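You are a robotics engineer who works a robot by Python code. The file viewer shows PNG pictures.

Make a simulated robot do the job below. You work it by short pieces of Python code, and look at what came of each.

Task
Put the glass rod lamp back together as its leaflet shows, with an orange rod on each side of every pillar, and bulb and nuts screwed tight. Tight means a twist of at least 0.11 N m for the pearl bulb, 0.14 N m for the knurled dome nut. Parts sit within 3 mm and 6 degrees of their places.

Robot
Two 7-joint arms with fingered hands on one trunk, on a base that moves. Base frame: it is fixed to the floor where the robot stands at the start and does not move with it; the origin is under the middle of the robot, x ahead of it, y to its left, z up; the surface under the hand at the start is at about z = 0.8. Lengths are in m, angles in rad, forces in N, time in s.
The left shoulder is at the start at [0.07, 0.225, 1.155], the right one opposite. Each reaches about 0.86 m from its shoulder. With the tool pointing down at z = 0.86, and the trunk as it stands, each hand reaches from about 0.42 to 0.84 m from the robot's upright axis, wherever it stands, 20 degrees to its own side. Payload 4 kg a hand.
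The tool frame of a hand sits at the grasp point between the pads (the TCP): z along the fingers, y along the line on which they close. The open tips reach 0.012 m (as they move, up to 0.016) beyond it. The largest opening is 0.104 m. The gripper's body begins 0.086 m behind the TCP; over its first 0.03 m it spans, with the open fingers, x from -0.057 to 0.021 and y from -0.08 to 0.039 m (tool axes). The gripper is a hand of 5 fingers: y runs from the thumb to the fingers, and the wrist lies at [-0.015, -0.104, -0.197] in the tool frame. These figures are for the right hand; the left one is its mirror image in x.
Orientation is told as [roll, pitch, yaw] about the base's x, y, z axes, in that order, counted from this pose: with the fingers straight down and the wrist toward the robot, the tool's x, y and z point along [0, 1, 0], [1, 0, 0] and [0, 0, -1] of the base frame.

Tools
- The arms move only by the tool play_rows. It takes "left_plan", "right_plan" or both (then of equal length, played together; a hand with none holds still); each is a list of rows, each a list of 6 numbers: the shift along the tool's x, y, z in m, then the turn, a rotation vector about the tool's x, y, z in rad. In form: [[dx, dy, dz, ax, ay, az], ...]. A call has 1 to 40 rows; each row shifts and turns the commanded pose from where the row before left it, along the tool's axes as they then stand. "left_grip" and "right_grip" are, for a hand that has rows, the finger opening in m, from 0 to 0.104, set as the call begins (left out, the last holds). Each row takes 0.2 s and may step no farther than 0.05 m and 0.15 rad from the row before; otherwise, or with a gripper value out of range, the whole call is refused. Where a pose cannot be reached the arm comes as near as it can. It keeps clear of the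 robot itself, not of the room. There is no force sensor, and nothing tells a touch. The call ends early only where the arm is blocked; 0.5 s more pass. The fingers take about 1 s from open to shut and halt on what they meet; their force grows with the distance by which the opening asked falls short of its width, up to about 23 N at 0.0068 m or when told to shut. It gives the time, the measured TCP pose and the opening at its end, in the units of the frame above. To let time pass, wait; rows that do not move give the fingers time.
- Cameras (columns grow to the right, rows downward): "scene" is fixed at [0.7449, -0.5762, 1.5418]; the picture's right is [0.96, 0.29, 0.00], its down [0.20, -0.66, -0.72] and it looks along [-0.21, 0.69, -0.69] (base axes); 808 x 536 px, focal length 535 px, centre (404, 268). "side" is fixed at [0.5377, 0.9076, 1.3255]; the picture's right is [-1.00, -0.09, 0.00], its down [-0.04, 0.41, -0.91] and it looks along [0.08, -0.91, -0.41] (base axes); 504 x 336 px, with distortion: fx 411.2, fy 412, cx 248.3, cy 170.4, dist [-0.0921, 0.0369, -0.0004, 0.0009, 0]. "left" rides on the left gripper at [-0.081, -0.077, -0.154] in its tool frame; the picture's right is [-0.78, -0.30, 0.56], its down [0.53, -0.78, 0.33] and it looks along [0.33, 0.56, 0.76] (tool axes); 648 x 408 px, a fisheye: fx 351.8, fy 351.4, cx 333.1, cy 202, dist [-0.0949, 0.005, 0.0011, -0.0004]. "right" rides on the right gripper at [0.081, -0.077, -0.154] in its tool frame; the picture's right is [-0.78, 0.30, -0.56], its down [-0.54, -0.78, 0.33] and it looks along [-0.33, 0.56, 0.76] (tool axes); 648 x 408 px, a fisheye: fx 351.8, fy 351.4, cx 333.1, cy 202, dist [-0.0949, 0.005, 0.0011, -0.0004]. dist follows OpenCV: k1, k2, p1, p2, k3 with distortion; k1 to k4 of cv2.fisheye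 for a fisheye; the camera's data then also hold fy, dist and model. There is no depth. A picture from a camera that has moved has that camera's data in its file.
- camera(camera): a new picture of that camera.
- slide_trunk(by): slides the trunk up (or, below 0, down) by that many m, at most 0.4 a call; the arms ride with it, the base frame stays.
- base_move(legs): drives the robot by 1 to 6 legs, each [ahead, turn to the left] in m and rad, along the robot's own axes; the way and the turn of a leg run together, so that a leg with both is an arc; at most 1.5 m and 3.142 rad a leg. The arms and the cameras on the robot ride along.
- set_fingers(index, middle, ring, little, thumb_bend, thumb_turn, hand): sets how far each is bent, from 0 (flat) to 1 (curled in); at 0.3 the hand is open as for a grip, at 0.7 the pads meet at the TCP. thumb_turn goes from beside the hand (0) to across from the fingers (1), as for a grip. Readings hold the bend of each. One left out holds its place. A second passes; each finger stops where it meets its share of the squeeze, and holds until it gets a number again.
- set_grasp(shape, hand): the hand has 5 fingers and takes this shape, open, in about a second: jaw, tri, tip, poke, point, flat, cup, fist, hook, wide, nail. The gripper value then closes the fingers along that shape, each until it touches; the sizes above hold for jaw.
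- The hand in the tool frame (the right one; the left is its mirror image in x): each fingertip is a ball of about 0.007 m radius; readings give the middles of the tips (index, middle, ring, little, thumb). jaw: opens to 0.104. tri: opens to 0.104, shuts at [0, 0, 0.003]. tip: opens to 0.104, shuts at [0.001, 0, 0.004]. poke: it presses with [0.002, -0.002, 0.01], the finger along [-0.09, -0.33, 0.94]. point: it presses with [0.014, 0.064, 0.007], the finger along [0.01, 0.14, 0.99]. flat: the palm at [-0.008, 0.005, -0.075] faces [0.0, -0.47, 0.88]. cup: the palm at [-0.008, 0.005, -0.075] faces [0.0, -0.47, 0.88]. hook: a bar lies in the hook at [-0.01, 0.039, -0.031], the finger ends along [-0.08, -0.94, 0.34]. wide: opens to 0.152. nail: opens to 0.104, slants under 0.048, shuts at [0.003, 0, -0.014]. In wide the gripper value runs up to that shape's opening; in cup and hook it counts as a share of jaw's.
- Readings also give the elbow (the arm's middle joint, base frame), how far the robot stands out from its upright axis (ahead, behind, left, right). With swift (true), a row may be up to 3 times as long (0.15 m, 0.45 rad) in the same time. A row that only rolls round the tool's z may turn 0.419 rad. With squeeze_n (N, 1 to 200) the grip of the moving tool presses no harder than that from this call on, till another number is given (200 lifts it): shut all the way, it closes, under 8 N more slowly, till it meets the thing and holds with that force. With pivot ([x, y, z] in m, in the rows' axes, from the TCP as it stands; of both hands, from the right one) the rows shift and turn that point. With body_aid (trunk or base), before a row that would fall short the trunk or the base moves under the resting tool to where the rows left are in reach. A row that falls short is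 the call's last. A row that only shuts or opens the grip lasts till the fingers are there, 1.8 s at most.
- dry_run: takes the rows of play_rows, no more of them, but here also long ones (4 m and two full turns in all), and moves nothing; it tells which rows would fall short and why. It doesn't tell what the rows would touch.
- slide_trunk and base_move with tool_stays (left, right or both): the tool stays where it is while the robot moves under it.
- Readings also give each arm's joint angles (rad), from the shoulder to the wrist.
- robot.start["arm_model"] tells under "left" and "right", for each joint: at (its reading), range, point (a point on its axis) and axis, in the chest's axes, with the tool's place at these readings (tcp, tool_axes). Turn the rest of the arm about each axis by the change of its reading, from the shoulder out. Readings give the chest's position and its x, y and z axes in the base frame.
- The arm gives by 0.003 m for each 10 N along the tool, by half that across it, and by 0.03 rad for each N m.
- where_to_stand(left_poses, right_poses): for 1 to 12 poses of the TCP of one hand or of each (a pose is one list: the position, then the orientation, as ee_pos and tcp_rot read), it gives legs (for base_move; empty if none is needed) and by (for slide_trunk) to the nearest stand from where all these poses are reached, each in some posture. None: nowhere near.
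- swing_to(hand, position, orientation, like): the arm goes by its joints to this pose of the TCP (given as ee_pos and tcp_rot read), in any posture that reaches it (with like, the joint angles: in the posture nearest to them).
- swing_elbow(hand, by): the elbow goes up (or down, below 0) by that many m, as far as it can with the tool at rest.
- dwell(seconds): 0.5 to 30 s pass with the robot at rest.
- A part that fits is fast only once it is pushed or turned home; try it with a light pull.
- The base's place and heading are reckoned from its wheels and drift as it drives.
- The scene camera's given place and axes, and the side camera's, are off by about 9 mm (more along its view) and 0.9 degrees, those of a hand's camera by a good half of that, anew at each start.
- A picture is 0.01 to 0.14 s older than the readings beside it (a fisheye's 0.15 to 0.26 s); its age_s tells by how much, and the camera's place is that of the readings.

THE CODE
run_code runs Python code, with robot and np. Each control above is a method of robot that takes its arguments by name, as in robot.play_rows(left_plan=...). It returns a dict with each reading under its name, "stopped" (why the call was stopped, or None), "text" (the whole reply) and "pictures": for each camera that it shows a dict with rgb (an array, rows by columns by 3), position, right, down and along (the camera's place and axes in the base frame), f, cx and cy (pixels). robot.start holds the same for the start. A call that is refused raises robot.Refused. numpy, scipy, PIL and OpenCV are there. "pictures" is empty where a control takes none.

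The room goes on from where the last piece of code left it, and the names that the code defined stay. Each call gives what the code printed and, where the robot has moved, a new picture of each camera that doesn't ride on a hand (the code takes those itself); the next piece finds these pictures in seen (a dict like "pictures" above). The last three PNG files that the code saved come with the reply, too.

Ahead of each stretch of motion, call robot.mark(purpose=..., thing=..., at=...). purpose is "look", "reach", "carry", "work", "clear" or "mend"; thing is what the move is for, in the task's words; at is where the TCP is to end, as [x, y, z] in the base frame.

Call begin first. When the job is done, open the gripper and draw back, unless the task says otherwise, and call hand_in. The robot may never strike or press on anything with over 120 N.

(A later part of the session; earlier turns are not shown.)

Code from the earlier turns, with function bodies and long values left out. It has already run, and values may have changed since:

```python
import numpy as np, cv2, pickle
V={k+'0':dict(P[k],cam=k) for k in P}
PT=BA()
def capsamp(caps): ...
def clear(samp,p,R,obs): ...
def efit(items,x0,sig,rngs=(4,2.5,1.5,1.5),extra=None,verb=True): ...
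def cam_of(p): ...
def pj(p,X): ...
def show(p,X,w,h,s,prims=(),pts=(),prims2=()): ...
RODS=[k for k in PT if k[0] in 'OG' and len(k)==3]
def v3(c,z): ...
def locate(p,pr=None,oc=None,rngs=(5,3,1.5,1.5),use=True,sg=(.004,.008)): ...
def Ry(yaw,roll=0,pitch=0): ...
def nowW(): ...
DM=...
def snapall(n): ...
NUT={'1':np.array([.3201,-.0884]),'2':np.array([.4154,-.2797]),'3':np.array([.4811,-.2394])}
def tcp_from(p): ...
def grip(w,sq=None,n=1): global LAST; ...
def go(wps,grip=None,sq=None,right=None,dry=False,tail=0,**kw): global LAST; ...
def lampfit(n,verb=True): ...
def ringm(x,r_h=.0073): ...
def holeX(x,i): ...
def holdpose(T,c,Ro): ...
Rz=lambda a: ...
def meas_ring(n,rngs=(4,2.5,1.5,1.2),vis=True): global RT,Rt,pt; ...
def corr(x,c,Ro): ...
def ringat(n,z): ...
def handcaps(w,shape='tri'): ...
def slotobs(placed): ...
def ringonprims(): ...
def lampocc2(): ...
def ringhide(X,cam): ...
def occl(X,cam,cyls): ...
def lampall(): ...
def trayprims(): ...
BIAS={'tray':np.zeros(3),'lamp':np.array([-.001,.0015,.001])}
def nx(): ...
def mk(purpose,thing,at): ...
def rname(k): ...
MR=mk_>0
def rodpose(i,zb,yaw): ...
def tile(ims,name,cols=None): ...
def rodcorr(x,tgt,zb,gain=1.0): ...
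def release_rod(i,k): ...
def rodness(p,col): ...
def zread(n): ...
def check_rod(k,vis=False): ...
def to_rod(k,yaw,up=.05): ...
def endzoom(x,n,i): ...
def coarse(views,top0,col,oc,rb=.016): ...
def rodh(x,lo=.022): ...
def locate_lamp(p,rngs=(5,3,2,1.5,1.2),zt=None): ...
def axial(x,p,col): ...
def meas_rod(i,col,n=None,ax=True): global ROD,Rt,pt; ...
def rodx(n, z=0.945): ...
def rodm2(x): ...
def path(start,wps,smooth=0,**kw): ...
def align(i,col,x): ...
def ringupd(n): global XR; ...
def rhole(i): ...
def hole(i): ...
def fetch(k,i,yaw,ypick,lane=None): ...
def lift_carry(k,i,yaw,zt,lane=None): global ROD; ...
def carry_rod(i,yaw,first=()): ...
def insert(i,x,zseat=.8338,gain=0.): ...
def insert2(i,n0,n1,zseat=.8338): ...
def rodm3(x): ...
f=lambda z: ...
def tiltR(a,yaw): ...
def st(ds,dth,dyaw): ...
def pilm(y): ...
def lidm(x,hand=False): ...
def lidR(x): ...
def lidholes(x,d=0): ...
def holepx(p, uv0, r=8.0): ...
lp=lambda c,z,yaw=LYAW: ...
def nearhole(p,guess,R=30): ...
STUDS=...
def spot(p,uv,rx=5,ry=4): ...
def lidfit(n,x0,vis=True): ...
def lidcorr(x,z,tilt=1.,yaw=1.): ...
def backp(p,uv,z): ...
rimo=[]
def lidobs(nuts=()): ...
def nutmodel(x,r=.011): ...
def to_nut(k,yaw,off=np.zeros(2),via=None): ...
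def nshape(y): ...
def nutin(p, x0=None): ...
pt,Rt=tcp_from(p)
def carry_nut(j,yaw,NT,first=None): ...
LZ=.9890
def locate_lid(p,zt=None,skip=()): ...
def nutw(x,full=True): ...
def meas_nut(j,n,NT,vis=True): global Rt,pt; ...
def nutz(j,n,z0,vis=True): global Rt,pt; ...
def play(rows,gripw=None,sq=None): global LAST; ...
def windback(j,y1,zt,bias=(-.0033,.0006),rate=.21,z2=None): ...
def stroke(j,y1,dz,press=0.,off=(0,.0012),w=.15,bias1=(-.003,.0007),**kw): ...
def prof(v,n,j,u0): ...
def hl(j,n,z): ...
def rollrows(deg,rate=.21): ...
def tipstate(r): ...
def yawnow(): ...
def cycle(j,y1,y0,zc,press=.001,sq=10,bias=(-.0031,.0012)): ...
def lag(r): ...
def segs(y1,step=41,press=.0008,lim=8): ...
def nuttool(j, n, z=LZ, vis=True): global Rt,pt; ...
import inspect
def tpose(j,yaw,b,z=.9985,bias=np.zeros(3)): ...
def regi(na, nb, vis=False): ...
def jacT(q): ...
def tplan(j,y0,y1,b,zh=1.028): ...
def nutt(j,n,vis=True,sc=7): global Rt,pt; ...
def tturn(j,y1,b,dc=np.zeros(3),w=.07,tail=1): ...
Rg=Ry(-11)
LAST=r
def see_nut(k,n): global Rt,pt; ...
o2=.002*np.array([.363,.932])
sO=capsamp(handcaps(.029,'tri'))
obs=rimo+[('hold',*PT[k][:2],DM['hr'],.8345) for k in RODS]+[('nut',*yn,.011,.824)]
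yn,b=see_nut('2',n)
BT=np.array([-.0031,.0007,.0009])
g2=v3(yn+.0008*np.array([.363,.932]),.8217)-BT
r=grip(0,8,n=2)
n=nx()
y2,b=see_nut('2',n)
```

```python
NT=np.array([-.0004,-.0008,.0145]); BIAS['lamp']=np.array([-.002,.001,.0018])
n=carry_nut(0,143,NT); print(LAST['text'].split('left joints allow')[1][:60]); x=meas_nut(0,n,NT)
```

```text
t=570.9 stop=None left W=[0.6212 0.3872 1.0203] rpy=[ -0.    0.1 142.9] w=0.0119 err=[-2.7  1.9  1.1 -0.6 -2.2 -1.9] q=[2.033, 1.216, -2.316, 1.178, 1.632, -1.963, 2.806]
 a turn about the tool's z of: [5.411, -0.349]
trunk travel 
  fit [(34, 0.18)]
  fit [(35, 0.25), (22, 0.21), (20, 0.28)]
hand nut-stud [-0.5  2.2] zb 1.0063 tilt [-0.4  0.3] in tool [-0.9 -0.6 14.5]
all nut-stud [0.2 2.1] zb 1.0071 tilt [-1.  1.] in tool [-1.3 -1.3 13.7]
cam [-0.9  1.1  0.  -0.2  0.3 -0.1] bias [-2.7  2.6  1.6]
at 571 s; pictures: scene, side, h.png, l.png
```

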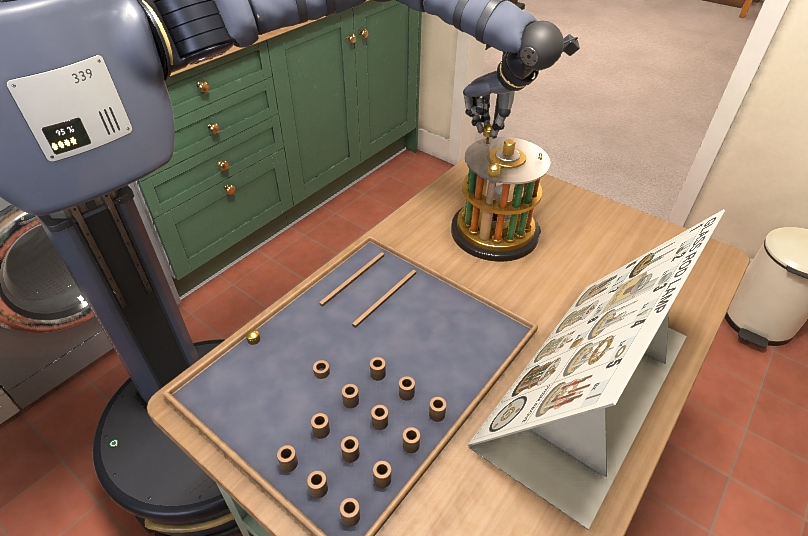

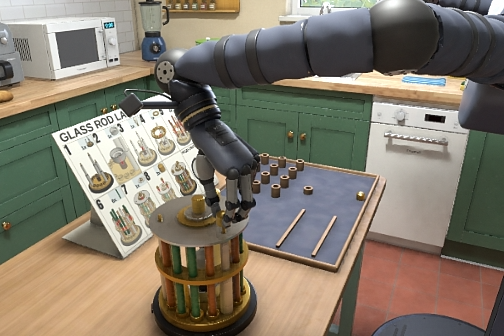

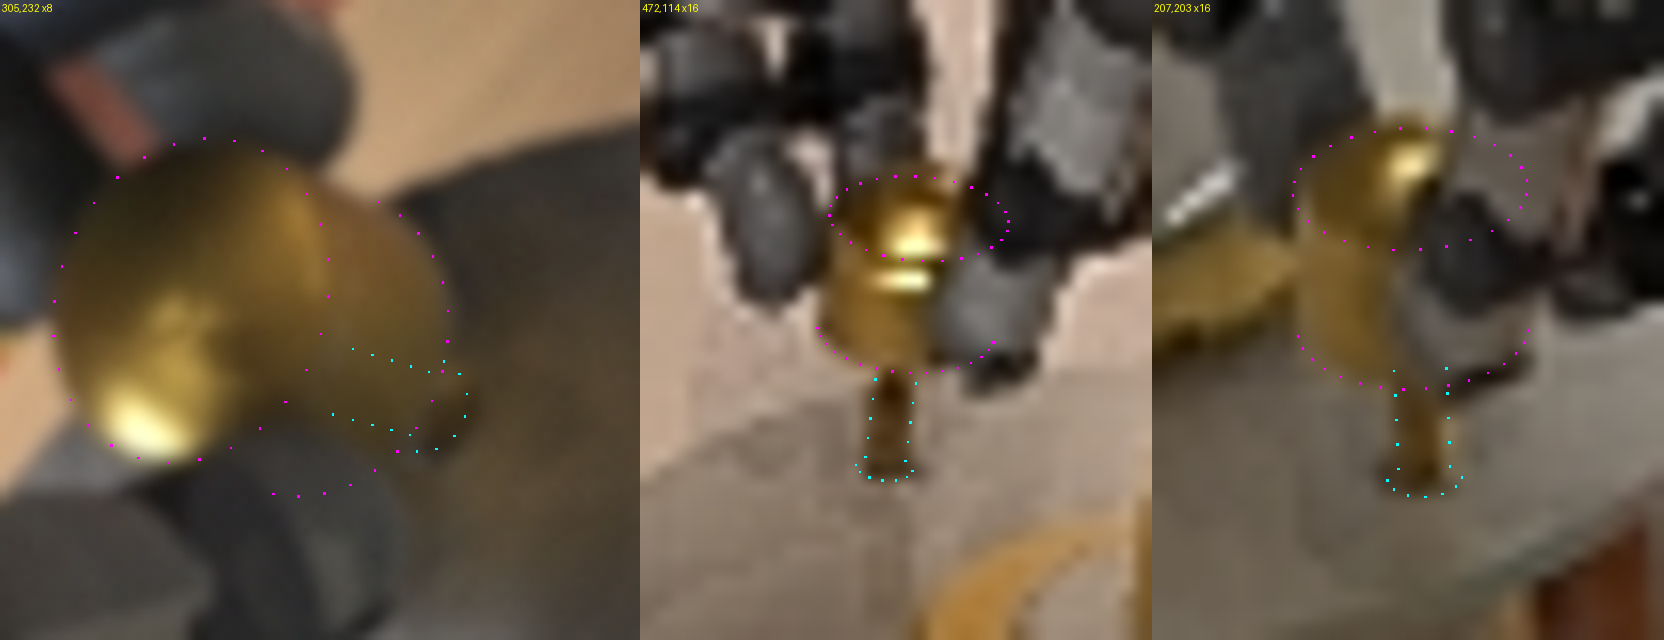

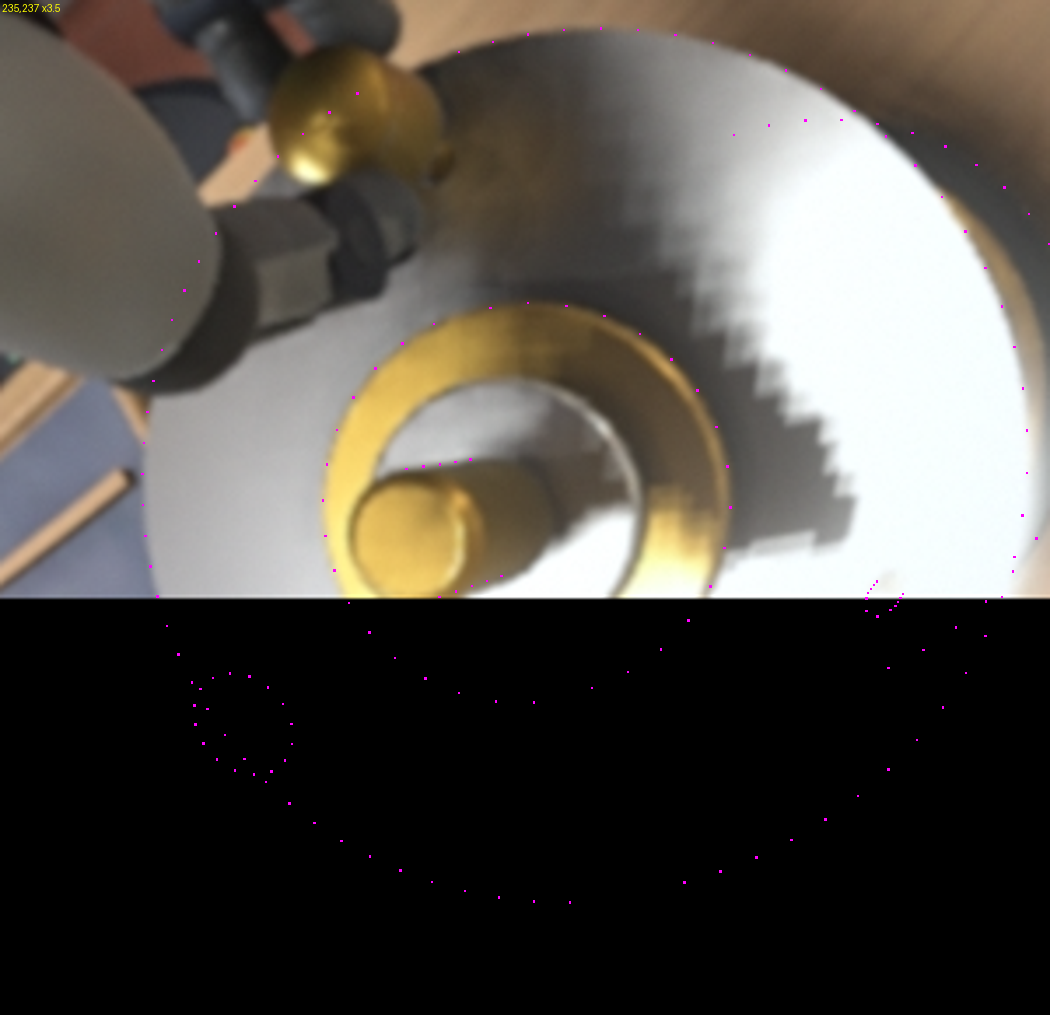

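```python
pc,Rc_=nowW(); NT=np.array([-.001,-.0008,.0143])
go([(pc+[.0001,-.0019,-.0032],Rc_)],v=.002,tail=2); n=nx(); snapall(n); x=meas_nut(0,n,NT)
```

```text
t=571.8 stop=None left W=[0.6222 0.3859 1.0184] rpy=[ -0.    0.1 142.8] w=0.0119 err=[-1.8  2.5  2.4 -0.6 -2.2 -3.9] q=[2.023, 1.215, -2.314, 1.182, 1.637, -1.957, 2.813]
  fit [(37, 0.17)]
  fit [(37, 0.22), (20, 0.41), (23, 0.55)]
hand nut-stud [-0.7 -0.3] zb 1.0034 tilt [0.4 0.2] in tool [-0.8 -0.4 14.6]
all nut-stud [-0.5 -0.4] zb 1.0036 tilt [0.2 0.4] in tool [-0.9 -0.6 14.4]
cam [ 0.6  1.1 -0.1 -0.  -0.1 -0.1] bias [-2.7  2.   2.1]
at 572 s; pictures: scene, side, h.png, l.png
```

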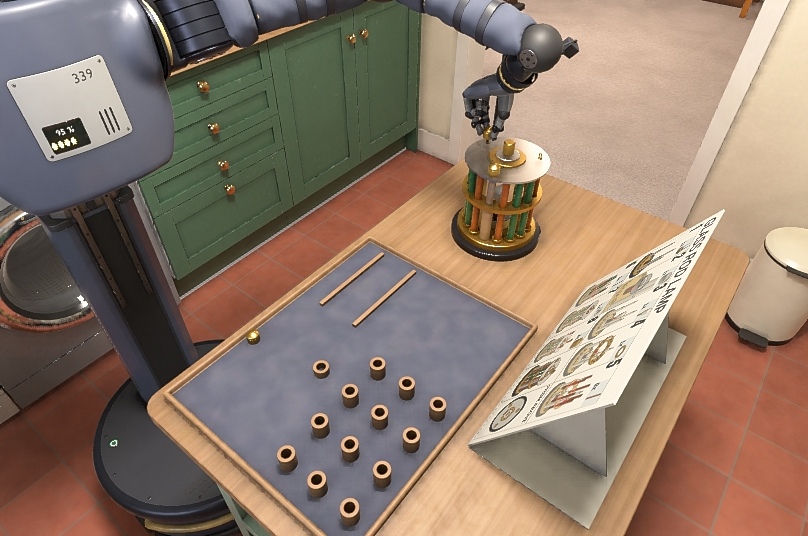

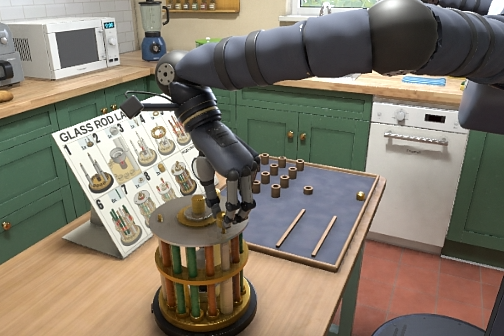

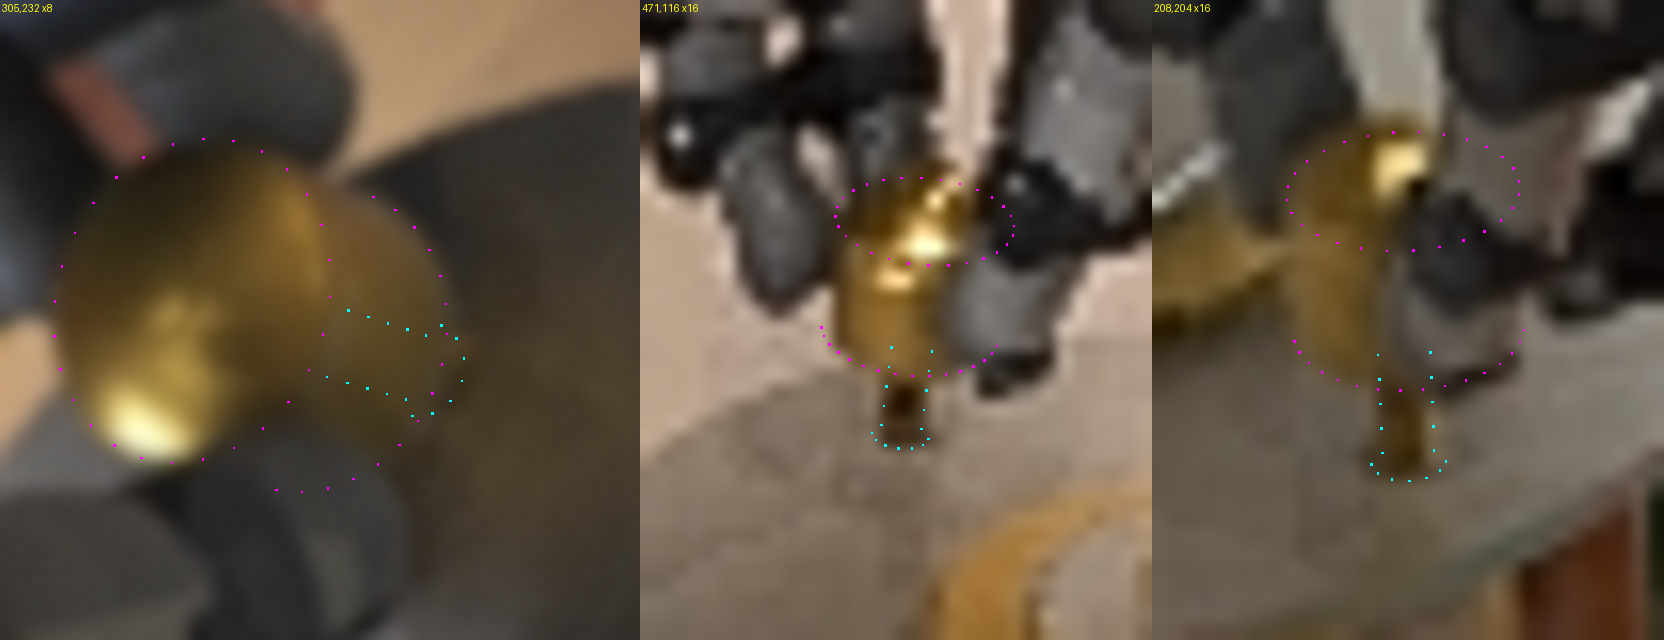

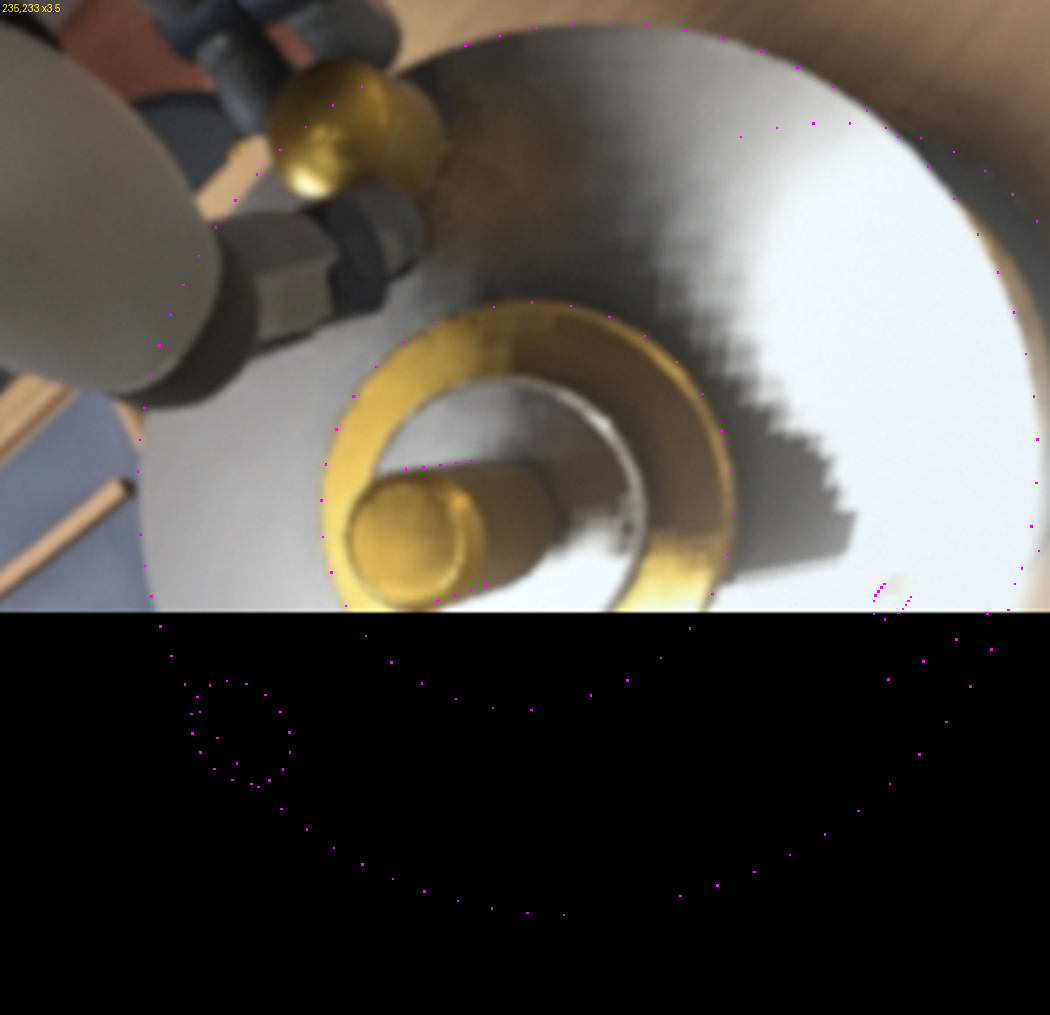

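```python
pc,Rc_=nowW()
go([(pc+[.0005,.0003,-.002],Rc_),(pc+[.0005,.0003,-.0105],Rc_)],v=.0025,tail=2); n=nx(); snapall(n); x=meas_nut(0,n,NT); lampfit(n); print(tipstate(LAST))
```

```text
t=573.5 stop=None left W=[0.6212 0.3852 1.0081] rpy=[ -0.    0.  142.9] w=0.0119 err=[-3.3  1.5  2.6  0.6 -0.6 -1.9] q=[1.993, 1.21, -2.313, 1.173, 1.642, -1.932, 2.813]
  fit [(38, 0.19)]
  fit [(39, 0.21), (19, 0.4), (21, 0.35)]
hand nut-stud [-0.8  0.3] zb 0.9933 tilt [ 1.  -0.3] in tool [-0.7 -0.  14.4]
all nut-stud [-0.7  0.4] zb 0.9937 tilt [ 1.6 -0.6] in tool [-0.8 -0.  14. ]
cam [ 0.4  1.9 -0.2 -0.1 -0.  -0. ] bias [-3.   2.2  2.2]
lamp moved by [-0.4 -0.3] mm -0.57 deg
[[-9.0, 11.5, 4.1], [8.7, 12.6, 4.1], [0.8, -17.4, 3.5]]
at 574 s; pictures: scene, side, h.png, l.png
```

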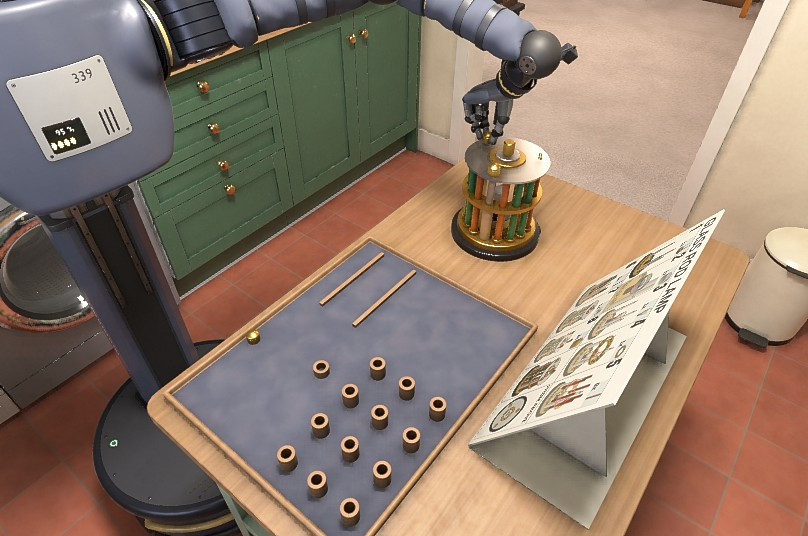

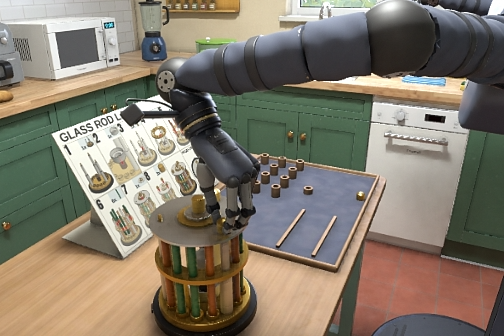

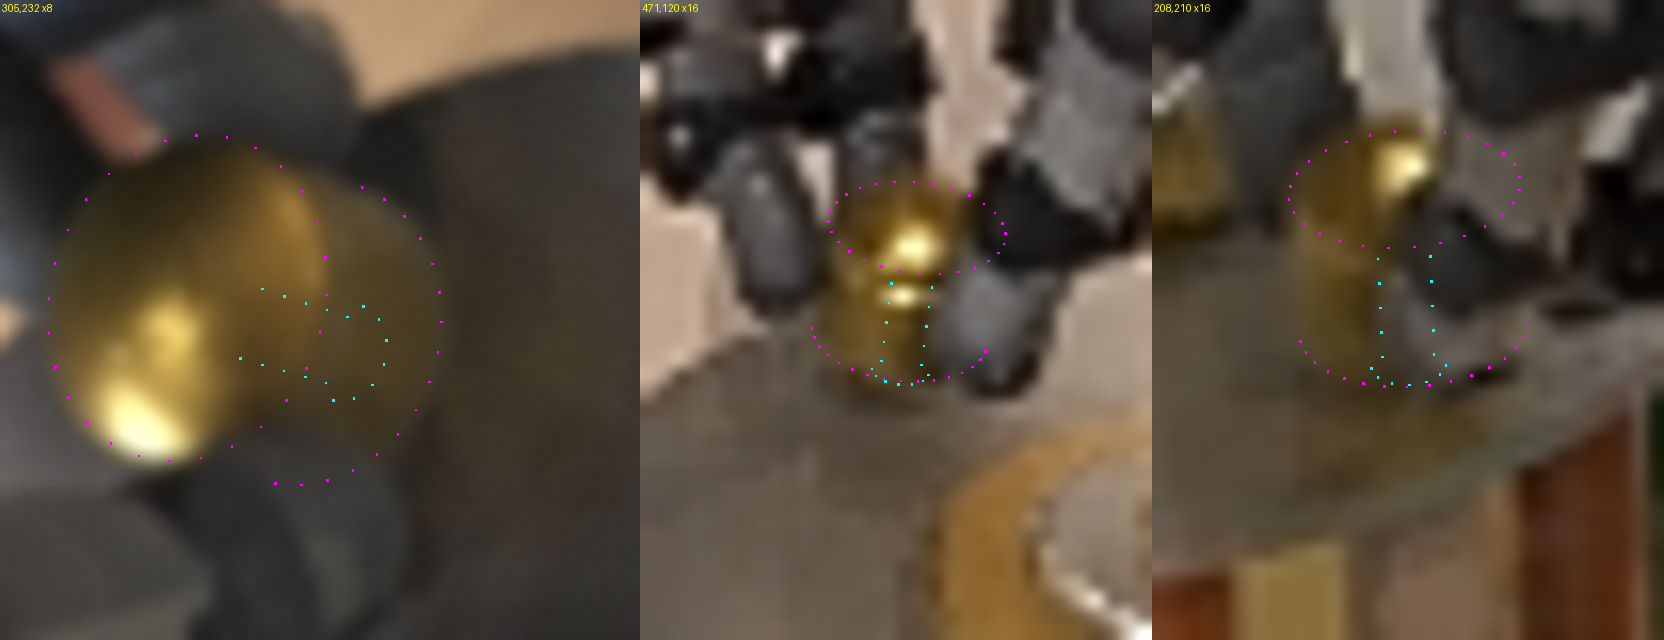

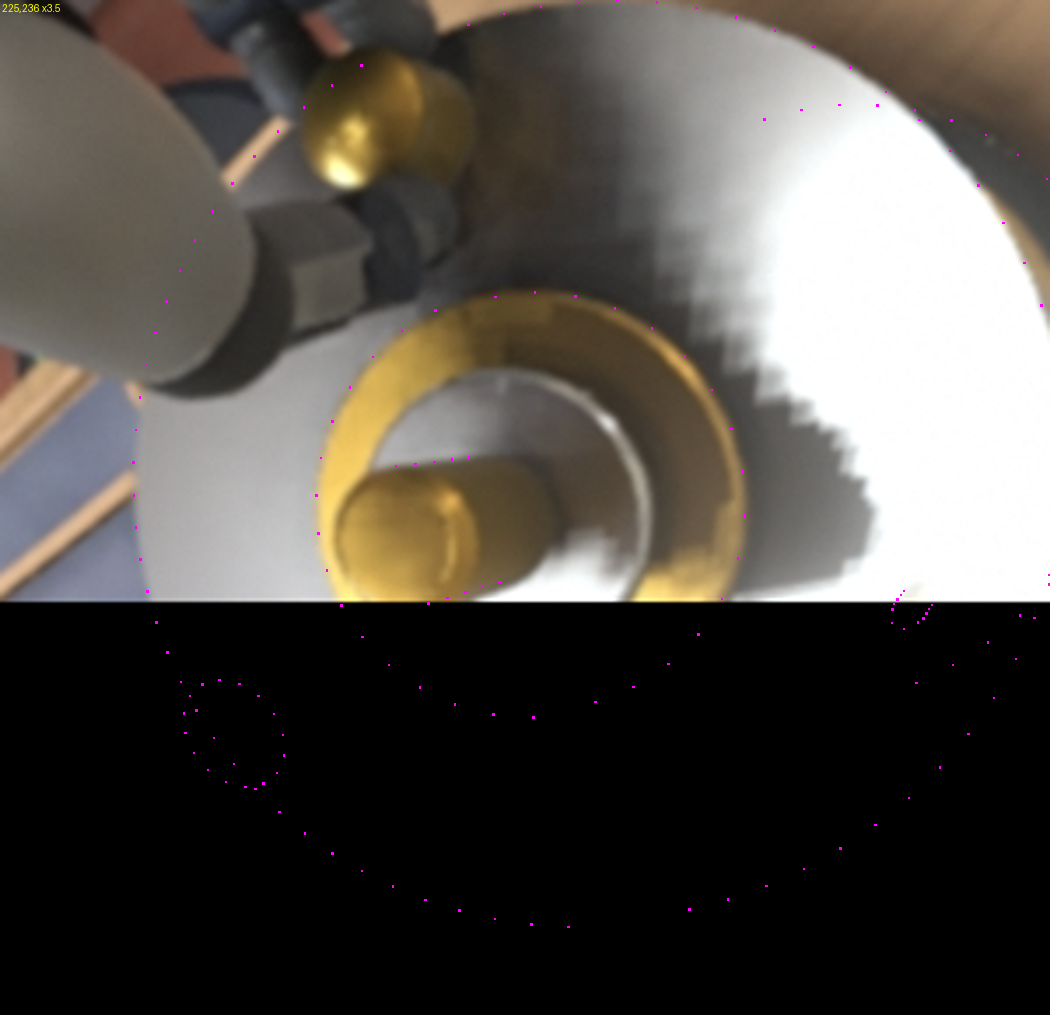

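```python
mk('work','knurled dome nut',v3(STUDS[0],1.004))
for y1 in (-115,-110,-105,-100):
    t=robot.dry_run(left_plan=[[0.,0.,.0017,0.,0.,0.]]+rollrows(y1-143,.25))['text']; print(y1,t[:150].replace('\n',' '))
    if t.startswith('every'): break
Y1=y1+2
r=play([[0.,0.,.0017,0.,0.,0.]]+rollrows(Y1-143,.25),sq=10); print(lag(r),tipstate(r)); TURN=143-Y1
n=nx(); snapall(n); nutz(0,n,.993); lampfit(n); print(hl(0,n,.993))
```

```text
-115 every row is in reach left fingertips at the last pose, as now bent (base frame): [[0.615, 0.372, 0.998], [0.631, 0.364, 0.998], [0.653, 0.373, 1.067]
t=578.0 stop=None left W=[0.6239 0.3842 1.0064] rpy=[   0.3   -0.1 -113.2] w=0.0111 err=[-0.6  0.5  2.6 -4.4 -4.7 -3.9] q=[1.92, 1.361, -2.199, 0.836, 2.382, -1.731, -2.087]
(np.float64(-0.7), np.float64(0.3)) [[-9.2, 11.0, 4.0], [10.1, 10.9, 3.2], [0.8, -17.4, 3.5]]
nut z 0.9903 off [0. 0.] axis in tool [0.7 0.8 5.7] bias [-2.1  3.5  2.2] tips [[-9.2, 11.0, 4.0], [10.1, 10.9, 3.2], [0.8, -17.4, 3.5]] ang [-44.  43. 180.]
lamp moved by [-0.4 -0.3] mm -0.63 deg
[[486.58, 137.84], [224.14, 221.31]]
at 578 s; pictures: scene, side, h.png
```

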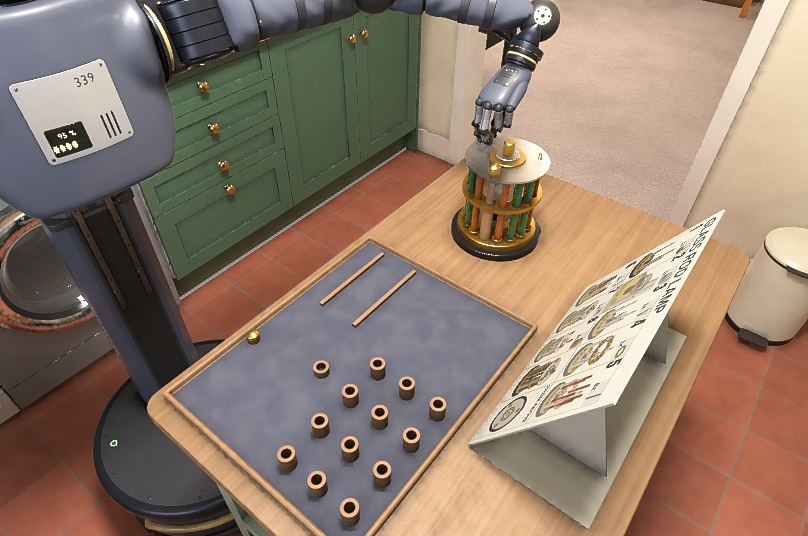

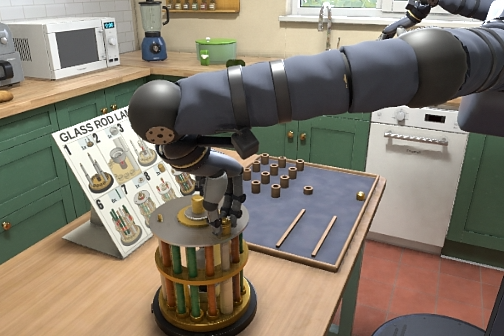

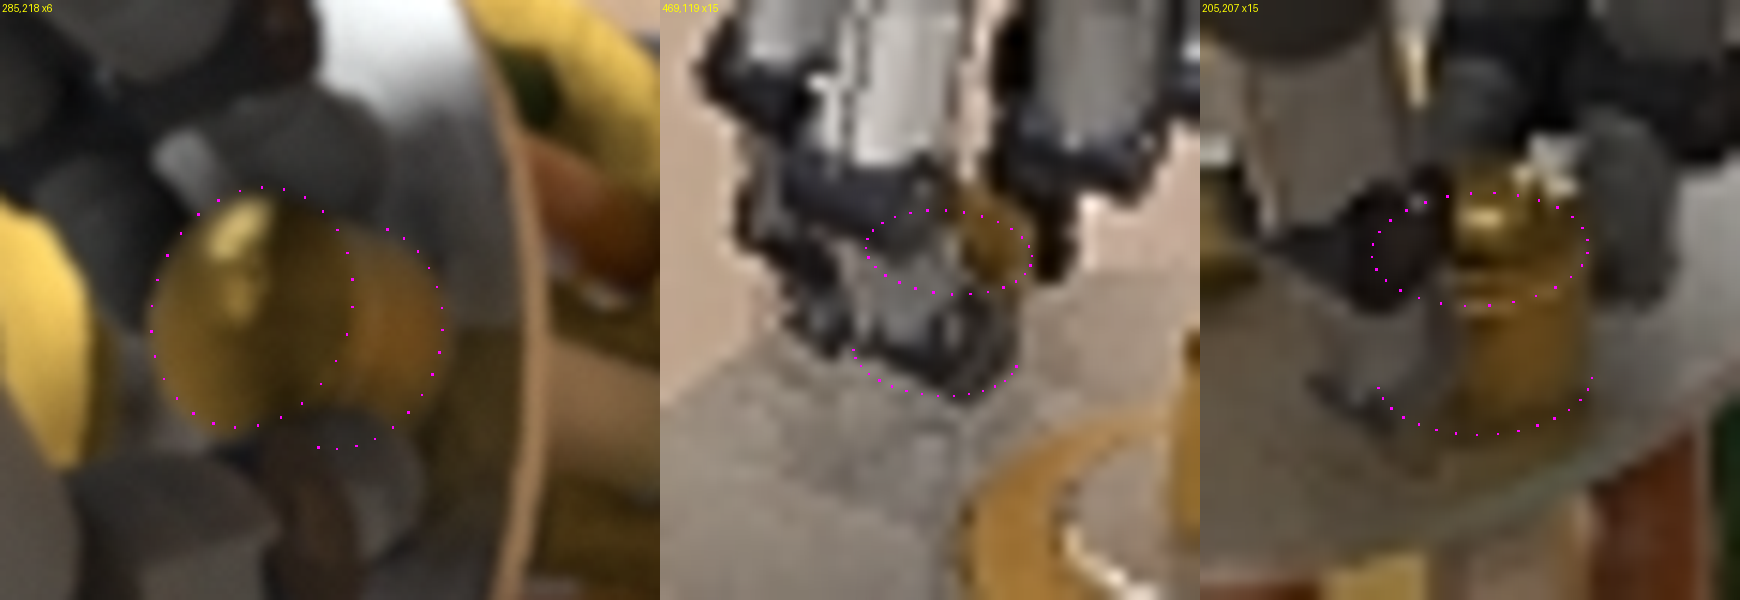

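```python
for d in (-10,-20,-30,-40):
    print(d,robot.dry_run(left_plan=rollrows(d,.25))['text'][:120].replace('\n',' '))
print(nowW()[0])
windback(0,143,1.004,z2=1.0025,bias=(-.003,.0022),rate=.27); n=nx(); snapall(n); nutz(0,n,.992); print(hl(0,n,.992),hl(1,n,.989))
def hz(j,n,z):
    # height from the dome highlight, referred to the seated nut on stud 1
    out=[]
    for i,v in enumerate(('scene','side')):
        p=V[v+n]; o=np.array(HREF[i])-pj(p,v3(STUDS[1],LZ+.0155)[None])[0]; h_=np.array(hl(j,n,z)[i])-o
        a=pj(p,v3(STUDS[j],LZ+.0155)[None])[0]; b_=pj(p,v3(STUDS[j],LZ+.0165)[None])[0]-a; out.append(round(float((h_-a)@b_/(b_@b_)),2))
    return out
HREF=[[494.25,168.07],[214.74,191.66]]; print(hz(0,n,.992))
```

```text
-10 every row is in reach left fingertips at the last pose, as now bent (base frame): [[0.615, 0.375, 0.998], [0.631, 0.365,
-20 every row is in reach left fingertips at the last pose, as now bent (base frame): [[0.614, 0.377, 0.998], [0.629, 0.365,
-30 every row is in reach left fingertips at the last pose, as now bent (base frame): [[0.614, 0.38, 0.998], [0.626, 0.365, 
-40 every row is in reach left fingertips at the last pose, as now bent (base frame): [[0.614, 0.382, 0.998], [0.624, 0.366,
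[0.6245 0.3837 1.0038]
t=583.5 stop=None left W=[0.6218 0.3858 1.0047] rpy=[ -0.3   0.1 142.9] w=0.0285 err=[-3.9  1.9  2.2  3.4 -5.3 -1.9] q=[1.841, 1.246, -2.061, 1.168, 1.541, -2.005, 2.815]
nut z 0.9929 off [-0.   0.2] axis in tool [0.1 1.1 1.7] bias [-2.   1.6  2.1] tips [[-8.7, 22.5, 3.9], [9.4, 21.3, 3.7], [0.0, -21.6, 3.0]] ang [-22.  25. 180.]
[[488.33, 135.87], [224.44, 221.54]] [[494.33, 168.05], [214.57, 191.55]]
[3.67, 3.98]
at 584 s; pictures: scene, side, h.png
```

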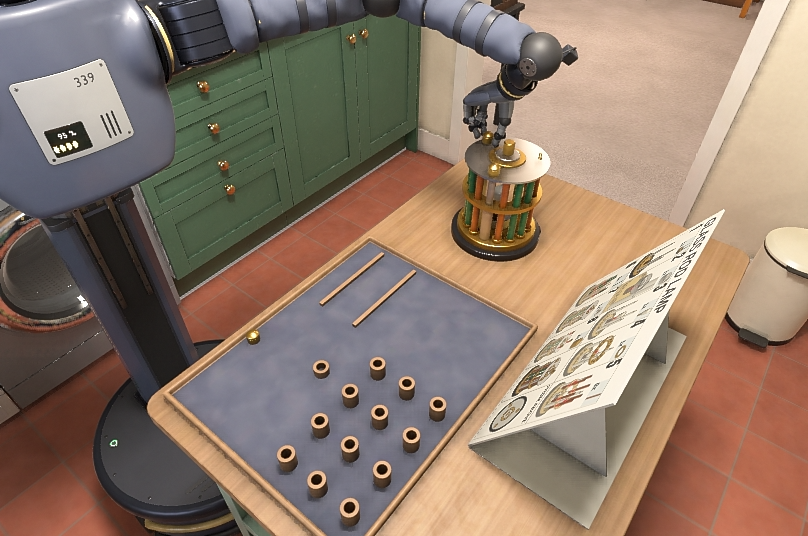

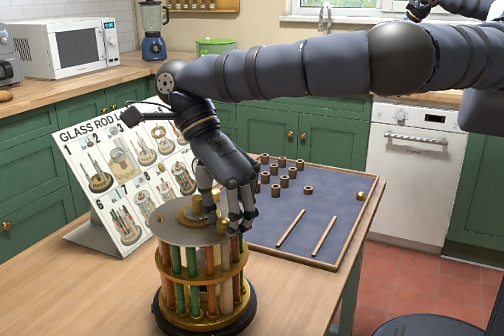

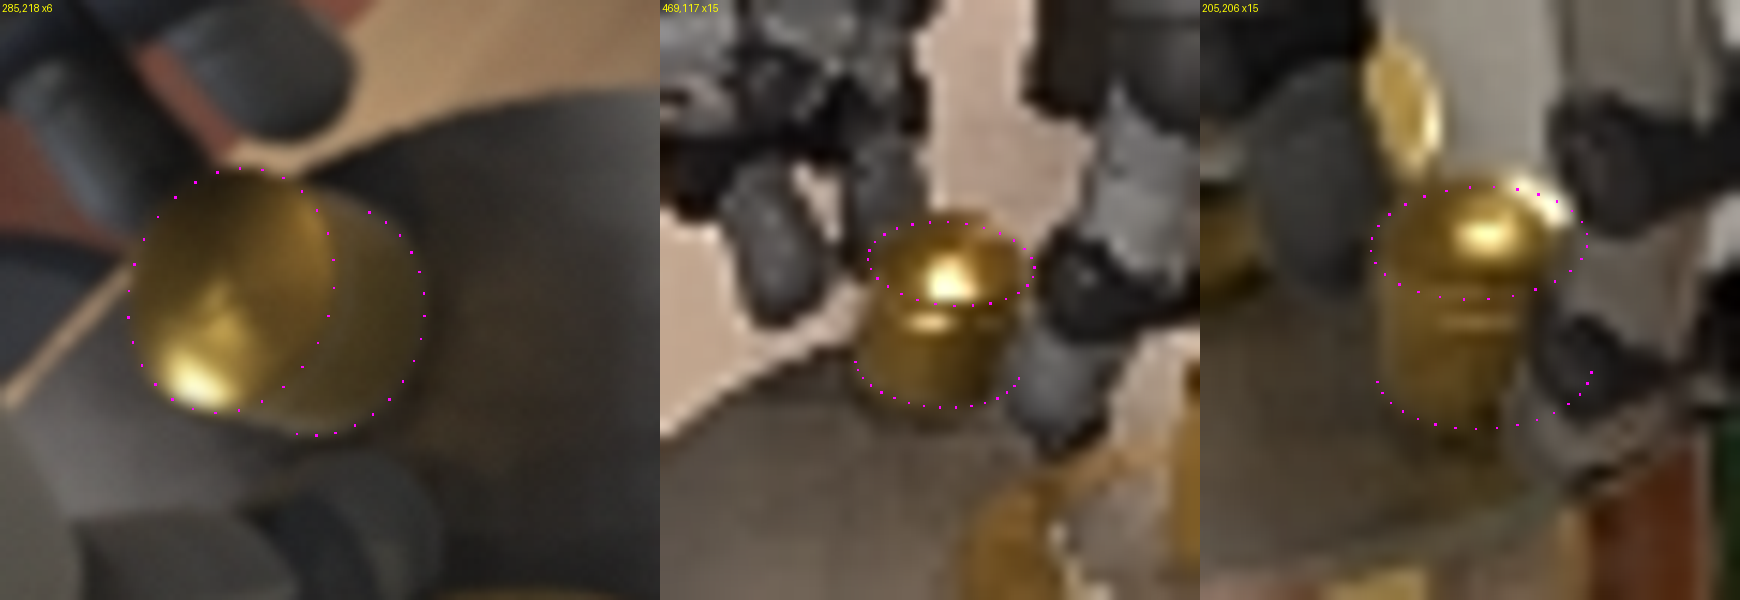

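```python
obs=lidobs([1])
for w_ in (.018,.029):
    S_=capsamp(handcaps(w_,'tri')); print(w_,min([(clear(S_,v3(STUDS[0],1.003),Ry(y),obs),y) for y in range(-150,146,5)]))
print(robot.dry_run(left_plan=rollrows(-285,.25))['text'][:100])
B0=(-.0024,.0018)
def cycle(j,y1,y0,zc,press=.001,sq=10,bias=(-.0031,.0012)):
    global TURN
    y_=yawnow(); grip(0,sq); r=play([[0.,0.,press,0.,0.,0.]]+rollrows(y1-y_,.25)); TURN+=y_-y1; print('   lag',lag(r),'tips',tipstate(r),'turned',round(TURN))
    windback(j,y0,max(zc+.0015,1.003),z2=zc,bias=bias,rate=.3); n=nx(); snapall(n); return n
n=cycle(0,-140,140,1.002,bias=B0); nutz(0,n,.992); print(hz(0,n,.992)); lampfit(n)
```

```text
0.018 ((0.0031, 'm2', 'silver'), -60)
0.029 ((0.0004, 'i3', 'brass'), -20)
every row is in reach
left fingertips at the last pose, as now bent (base frame): [[0.607, 0.373, 0.
t=584.8 stop=None left W=[0.6219 0.3856 1.0045] rpy=[ -0.3   0.1 142.8] w=0.0132 err=[-3.8  1.7  2.   2.6 -4.7 -3.9] q=[1.84, 1.244, -2.059, 1.168, 1.541, -2.004, 2.815]
  tips [[-0.0096, 0.013, 0.0041], [0.008, 0.0136, 0.0029], [0.0248, -0.0069, -0.0577], [0.0365, -0.0084, -0.0636], [0.0004, -0.0152, 0.0033]] [0.64, 0.65, 0.97, 0.98, 0.64, 1.0]
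t=589.6 stop=None left W=[0.6235 0.3859 1.0035] rpy=[   0.6   -0.2 -140.1] w=0.0132 err=[ -2.2   2.    2.  -11.2  -4.   -1.6] q=[1.768, 1.213, -2.136, 0.682, 2.281, -1.929, -2.536]
   lag (np.float64(3.4), np.float64(-1.6)) tips [[-8.2, 12.0, 3.7], [9.3, 12.5, 3.2], [-1.1, -15.9, 3.1]] turned 539
t=595.3 stop=None left W=[0.6213 0.3862 1.003 ] rpy=[  0.    0.1 140.1] w=0.0286 err=[-3.8  1.9  1.  -0.8 -0.8  1.4] q=[1.766, 1.265, -1.958, 1.194, 1.485, -2.014, 2.78]
nut z 0.992 off [-0.   0.1] axis in tool [-0.6  0.1  1.3] bias [-2.7  1.3  1.3] tips [[-8.2, 21.3, 4.0], [8.9, 22.3, 3.0], [0.5, -22.9, 2.8]] ang [-20.  23. 177.]
[2.61, 3.89]
lamp moved by [-0.4 -0.3] mm -0.59 deg
at 595 s; pictures: scene, side, h.png
```

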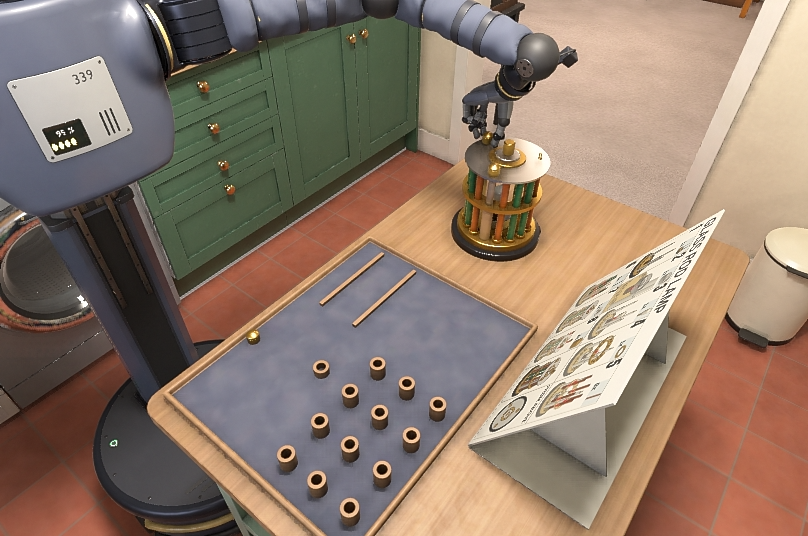

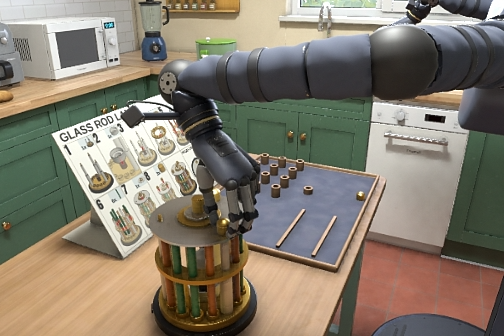

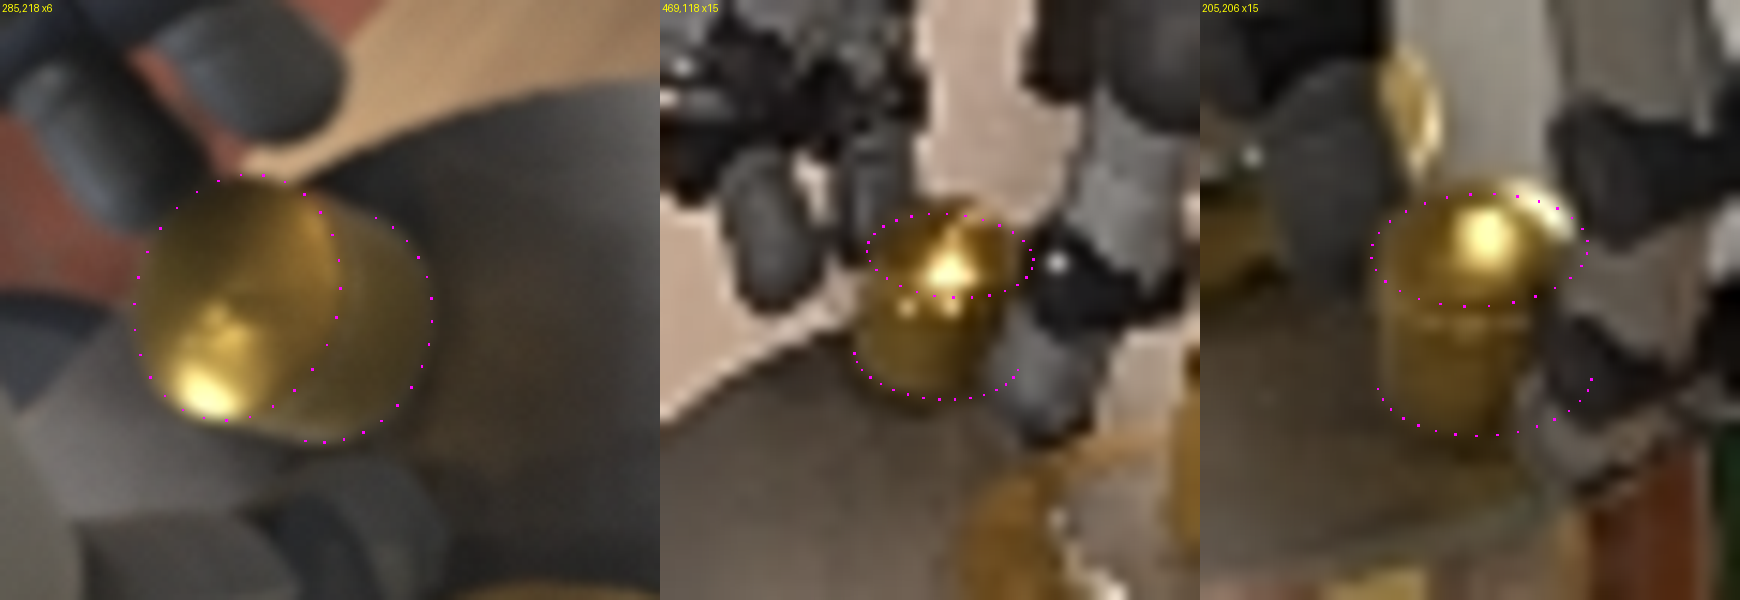

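```python
B0=(-.0027,.0015)
n=cycle(0,-140,135,1.002,bias=B0); nutz(0,n,.9912,vis=False); print(hz(0,n,.991))
n=cycle(0,-140,135,1.002,bias=B0); nutz(0,n,.9905); print(hz(0,n,.9905)); lampfit(n)
```

```text
t=596.4 stop=None left W=[0.6212 0.3864 1.0027] rpy=[  0.1   0.  140. ] w=0.0116 err=[-3.9  2.1  0.7 -0.9  0.6  0.4] q=[1.765, 1.265, -1.958, 1.196, 1.485, -2.014, 2.78]
  tips [[-0.0086, 0.0144, 0.0033], [0.0079, 0.0116, 0.0039], [0.0247, -0.0075, -0.0566], [0.0359, -0.008, -0.0633], [-0.0005, -0.0157, 0.0023]] [0.64, 0.66, 0.96, 0.97, 0.64, 1.0]
t=601.2 stop=None left W=[0.6229 0.3857 1.0029] rpy=[   0.1   -0.  -140. ] w=0.0107 err=[-2.2  1.4  1.9 -1.7 -1.3  0.3] q=[1.742, 1.22, -2.063, 0.688, 2.234, -1.944, -2.519]
   lag (np.float64(-2.7), np.float64(1.4)) tips [[-8.8, 12.0, 5.8], [7.9, 11.6, 3.9], [0.9, -16.4, 3.6]] turned 819
t=606.8 stop=None left W=[0.6229 0.3867 1.0033] rpy=[  0.1  -0.  135. ] w=0.0282 err=[-2.5  2.1  1.3 -0.9  2.1  0.7] q=[1.724, 1.283, -1.894, 1.237, 1.417, -2.018, 2.716]
nut z 0.9913 off [-0.   0.2] axis in tool [ 0.8 -0.7  2.1] bias [-2.6  2.6  1.4] tips [[-8.2, 21.6, 3.9], [7.4, 22.1, 4.0], [0.4, -22.8, 2.9]] ang [-22.  16. 181.]
[2.02, 2.98]
t=607.9 stop=None left W=[0.6224 0.3854 1.0036] rpy=[  0.  -0. 135.] w=0.012 err=[-3.   0.8  1.6  0.5  0.7  0.7] q=[1.724, 1.285, -1.892, 1.241, 1.417, -2.018, 2.717]
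  tips [[-0.0085, 0.0136, 0.0044], [0.0076, 0.0122, 0.0039], [0.0249, -0.0067, -0.0557], [0.0363, -0.0079, -0.0634], [-0.0005, -0.0164, 0.0032]] [0.64, 0.66, 0.96, 0.97, 0.64, 1.0]
t=612.8 stop=None left W=[0.6223 0.3871 1.0024] rpy=[   0.    -0.  -140.2] w=0.0123 err=[-3.1  2.5  1.4 -0.2 -0.  -2.7] q=[1.728, 1.216, -2.058, 0.679, 2.234, -1.944, -2.524]
   lag (np.float64(-1.6), np.float64(4.6)) tips [[-8.2, 12.9, 4.3], [8.0, 11.6, 3.1], [0.7, -15.8, 3.1]] turned 1094
t=618.1 stop=None left W=[0.6231 0.3875 1.0034] rpy=[  0.1   0.2 135.2] w=0.0293 err=[-2.3  2.9  1.4 -3.7 -2.1  2.7] q=[1.703, 1.286, -1.868, 1.237, 1.41, -2.018, 2.717]
nut z 0.9911 off [-0.   0.1] axis in tool [ 0.5 -0.2  2.1] bias [-2.5  2.   1.2] tips [[-8.0, 21.6, 3.7], [9.3, 21.3, 3.6], [0.2, -22.5, 2.8]] ang [-21.  22. 181.]
[1.4, 2.18]
lamp moved by [-0.4 -0.3] mm -0.53 deg
at 618 s; pictures: scene, side, h.png
```

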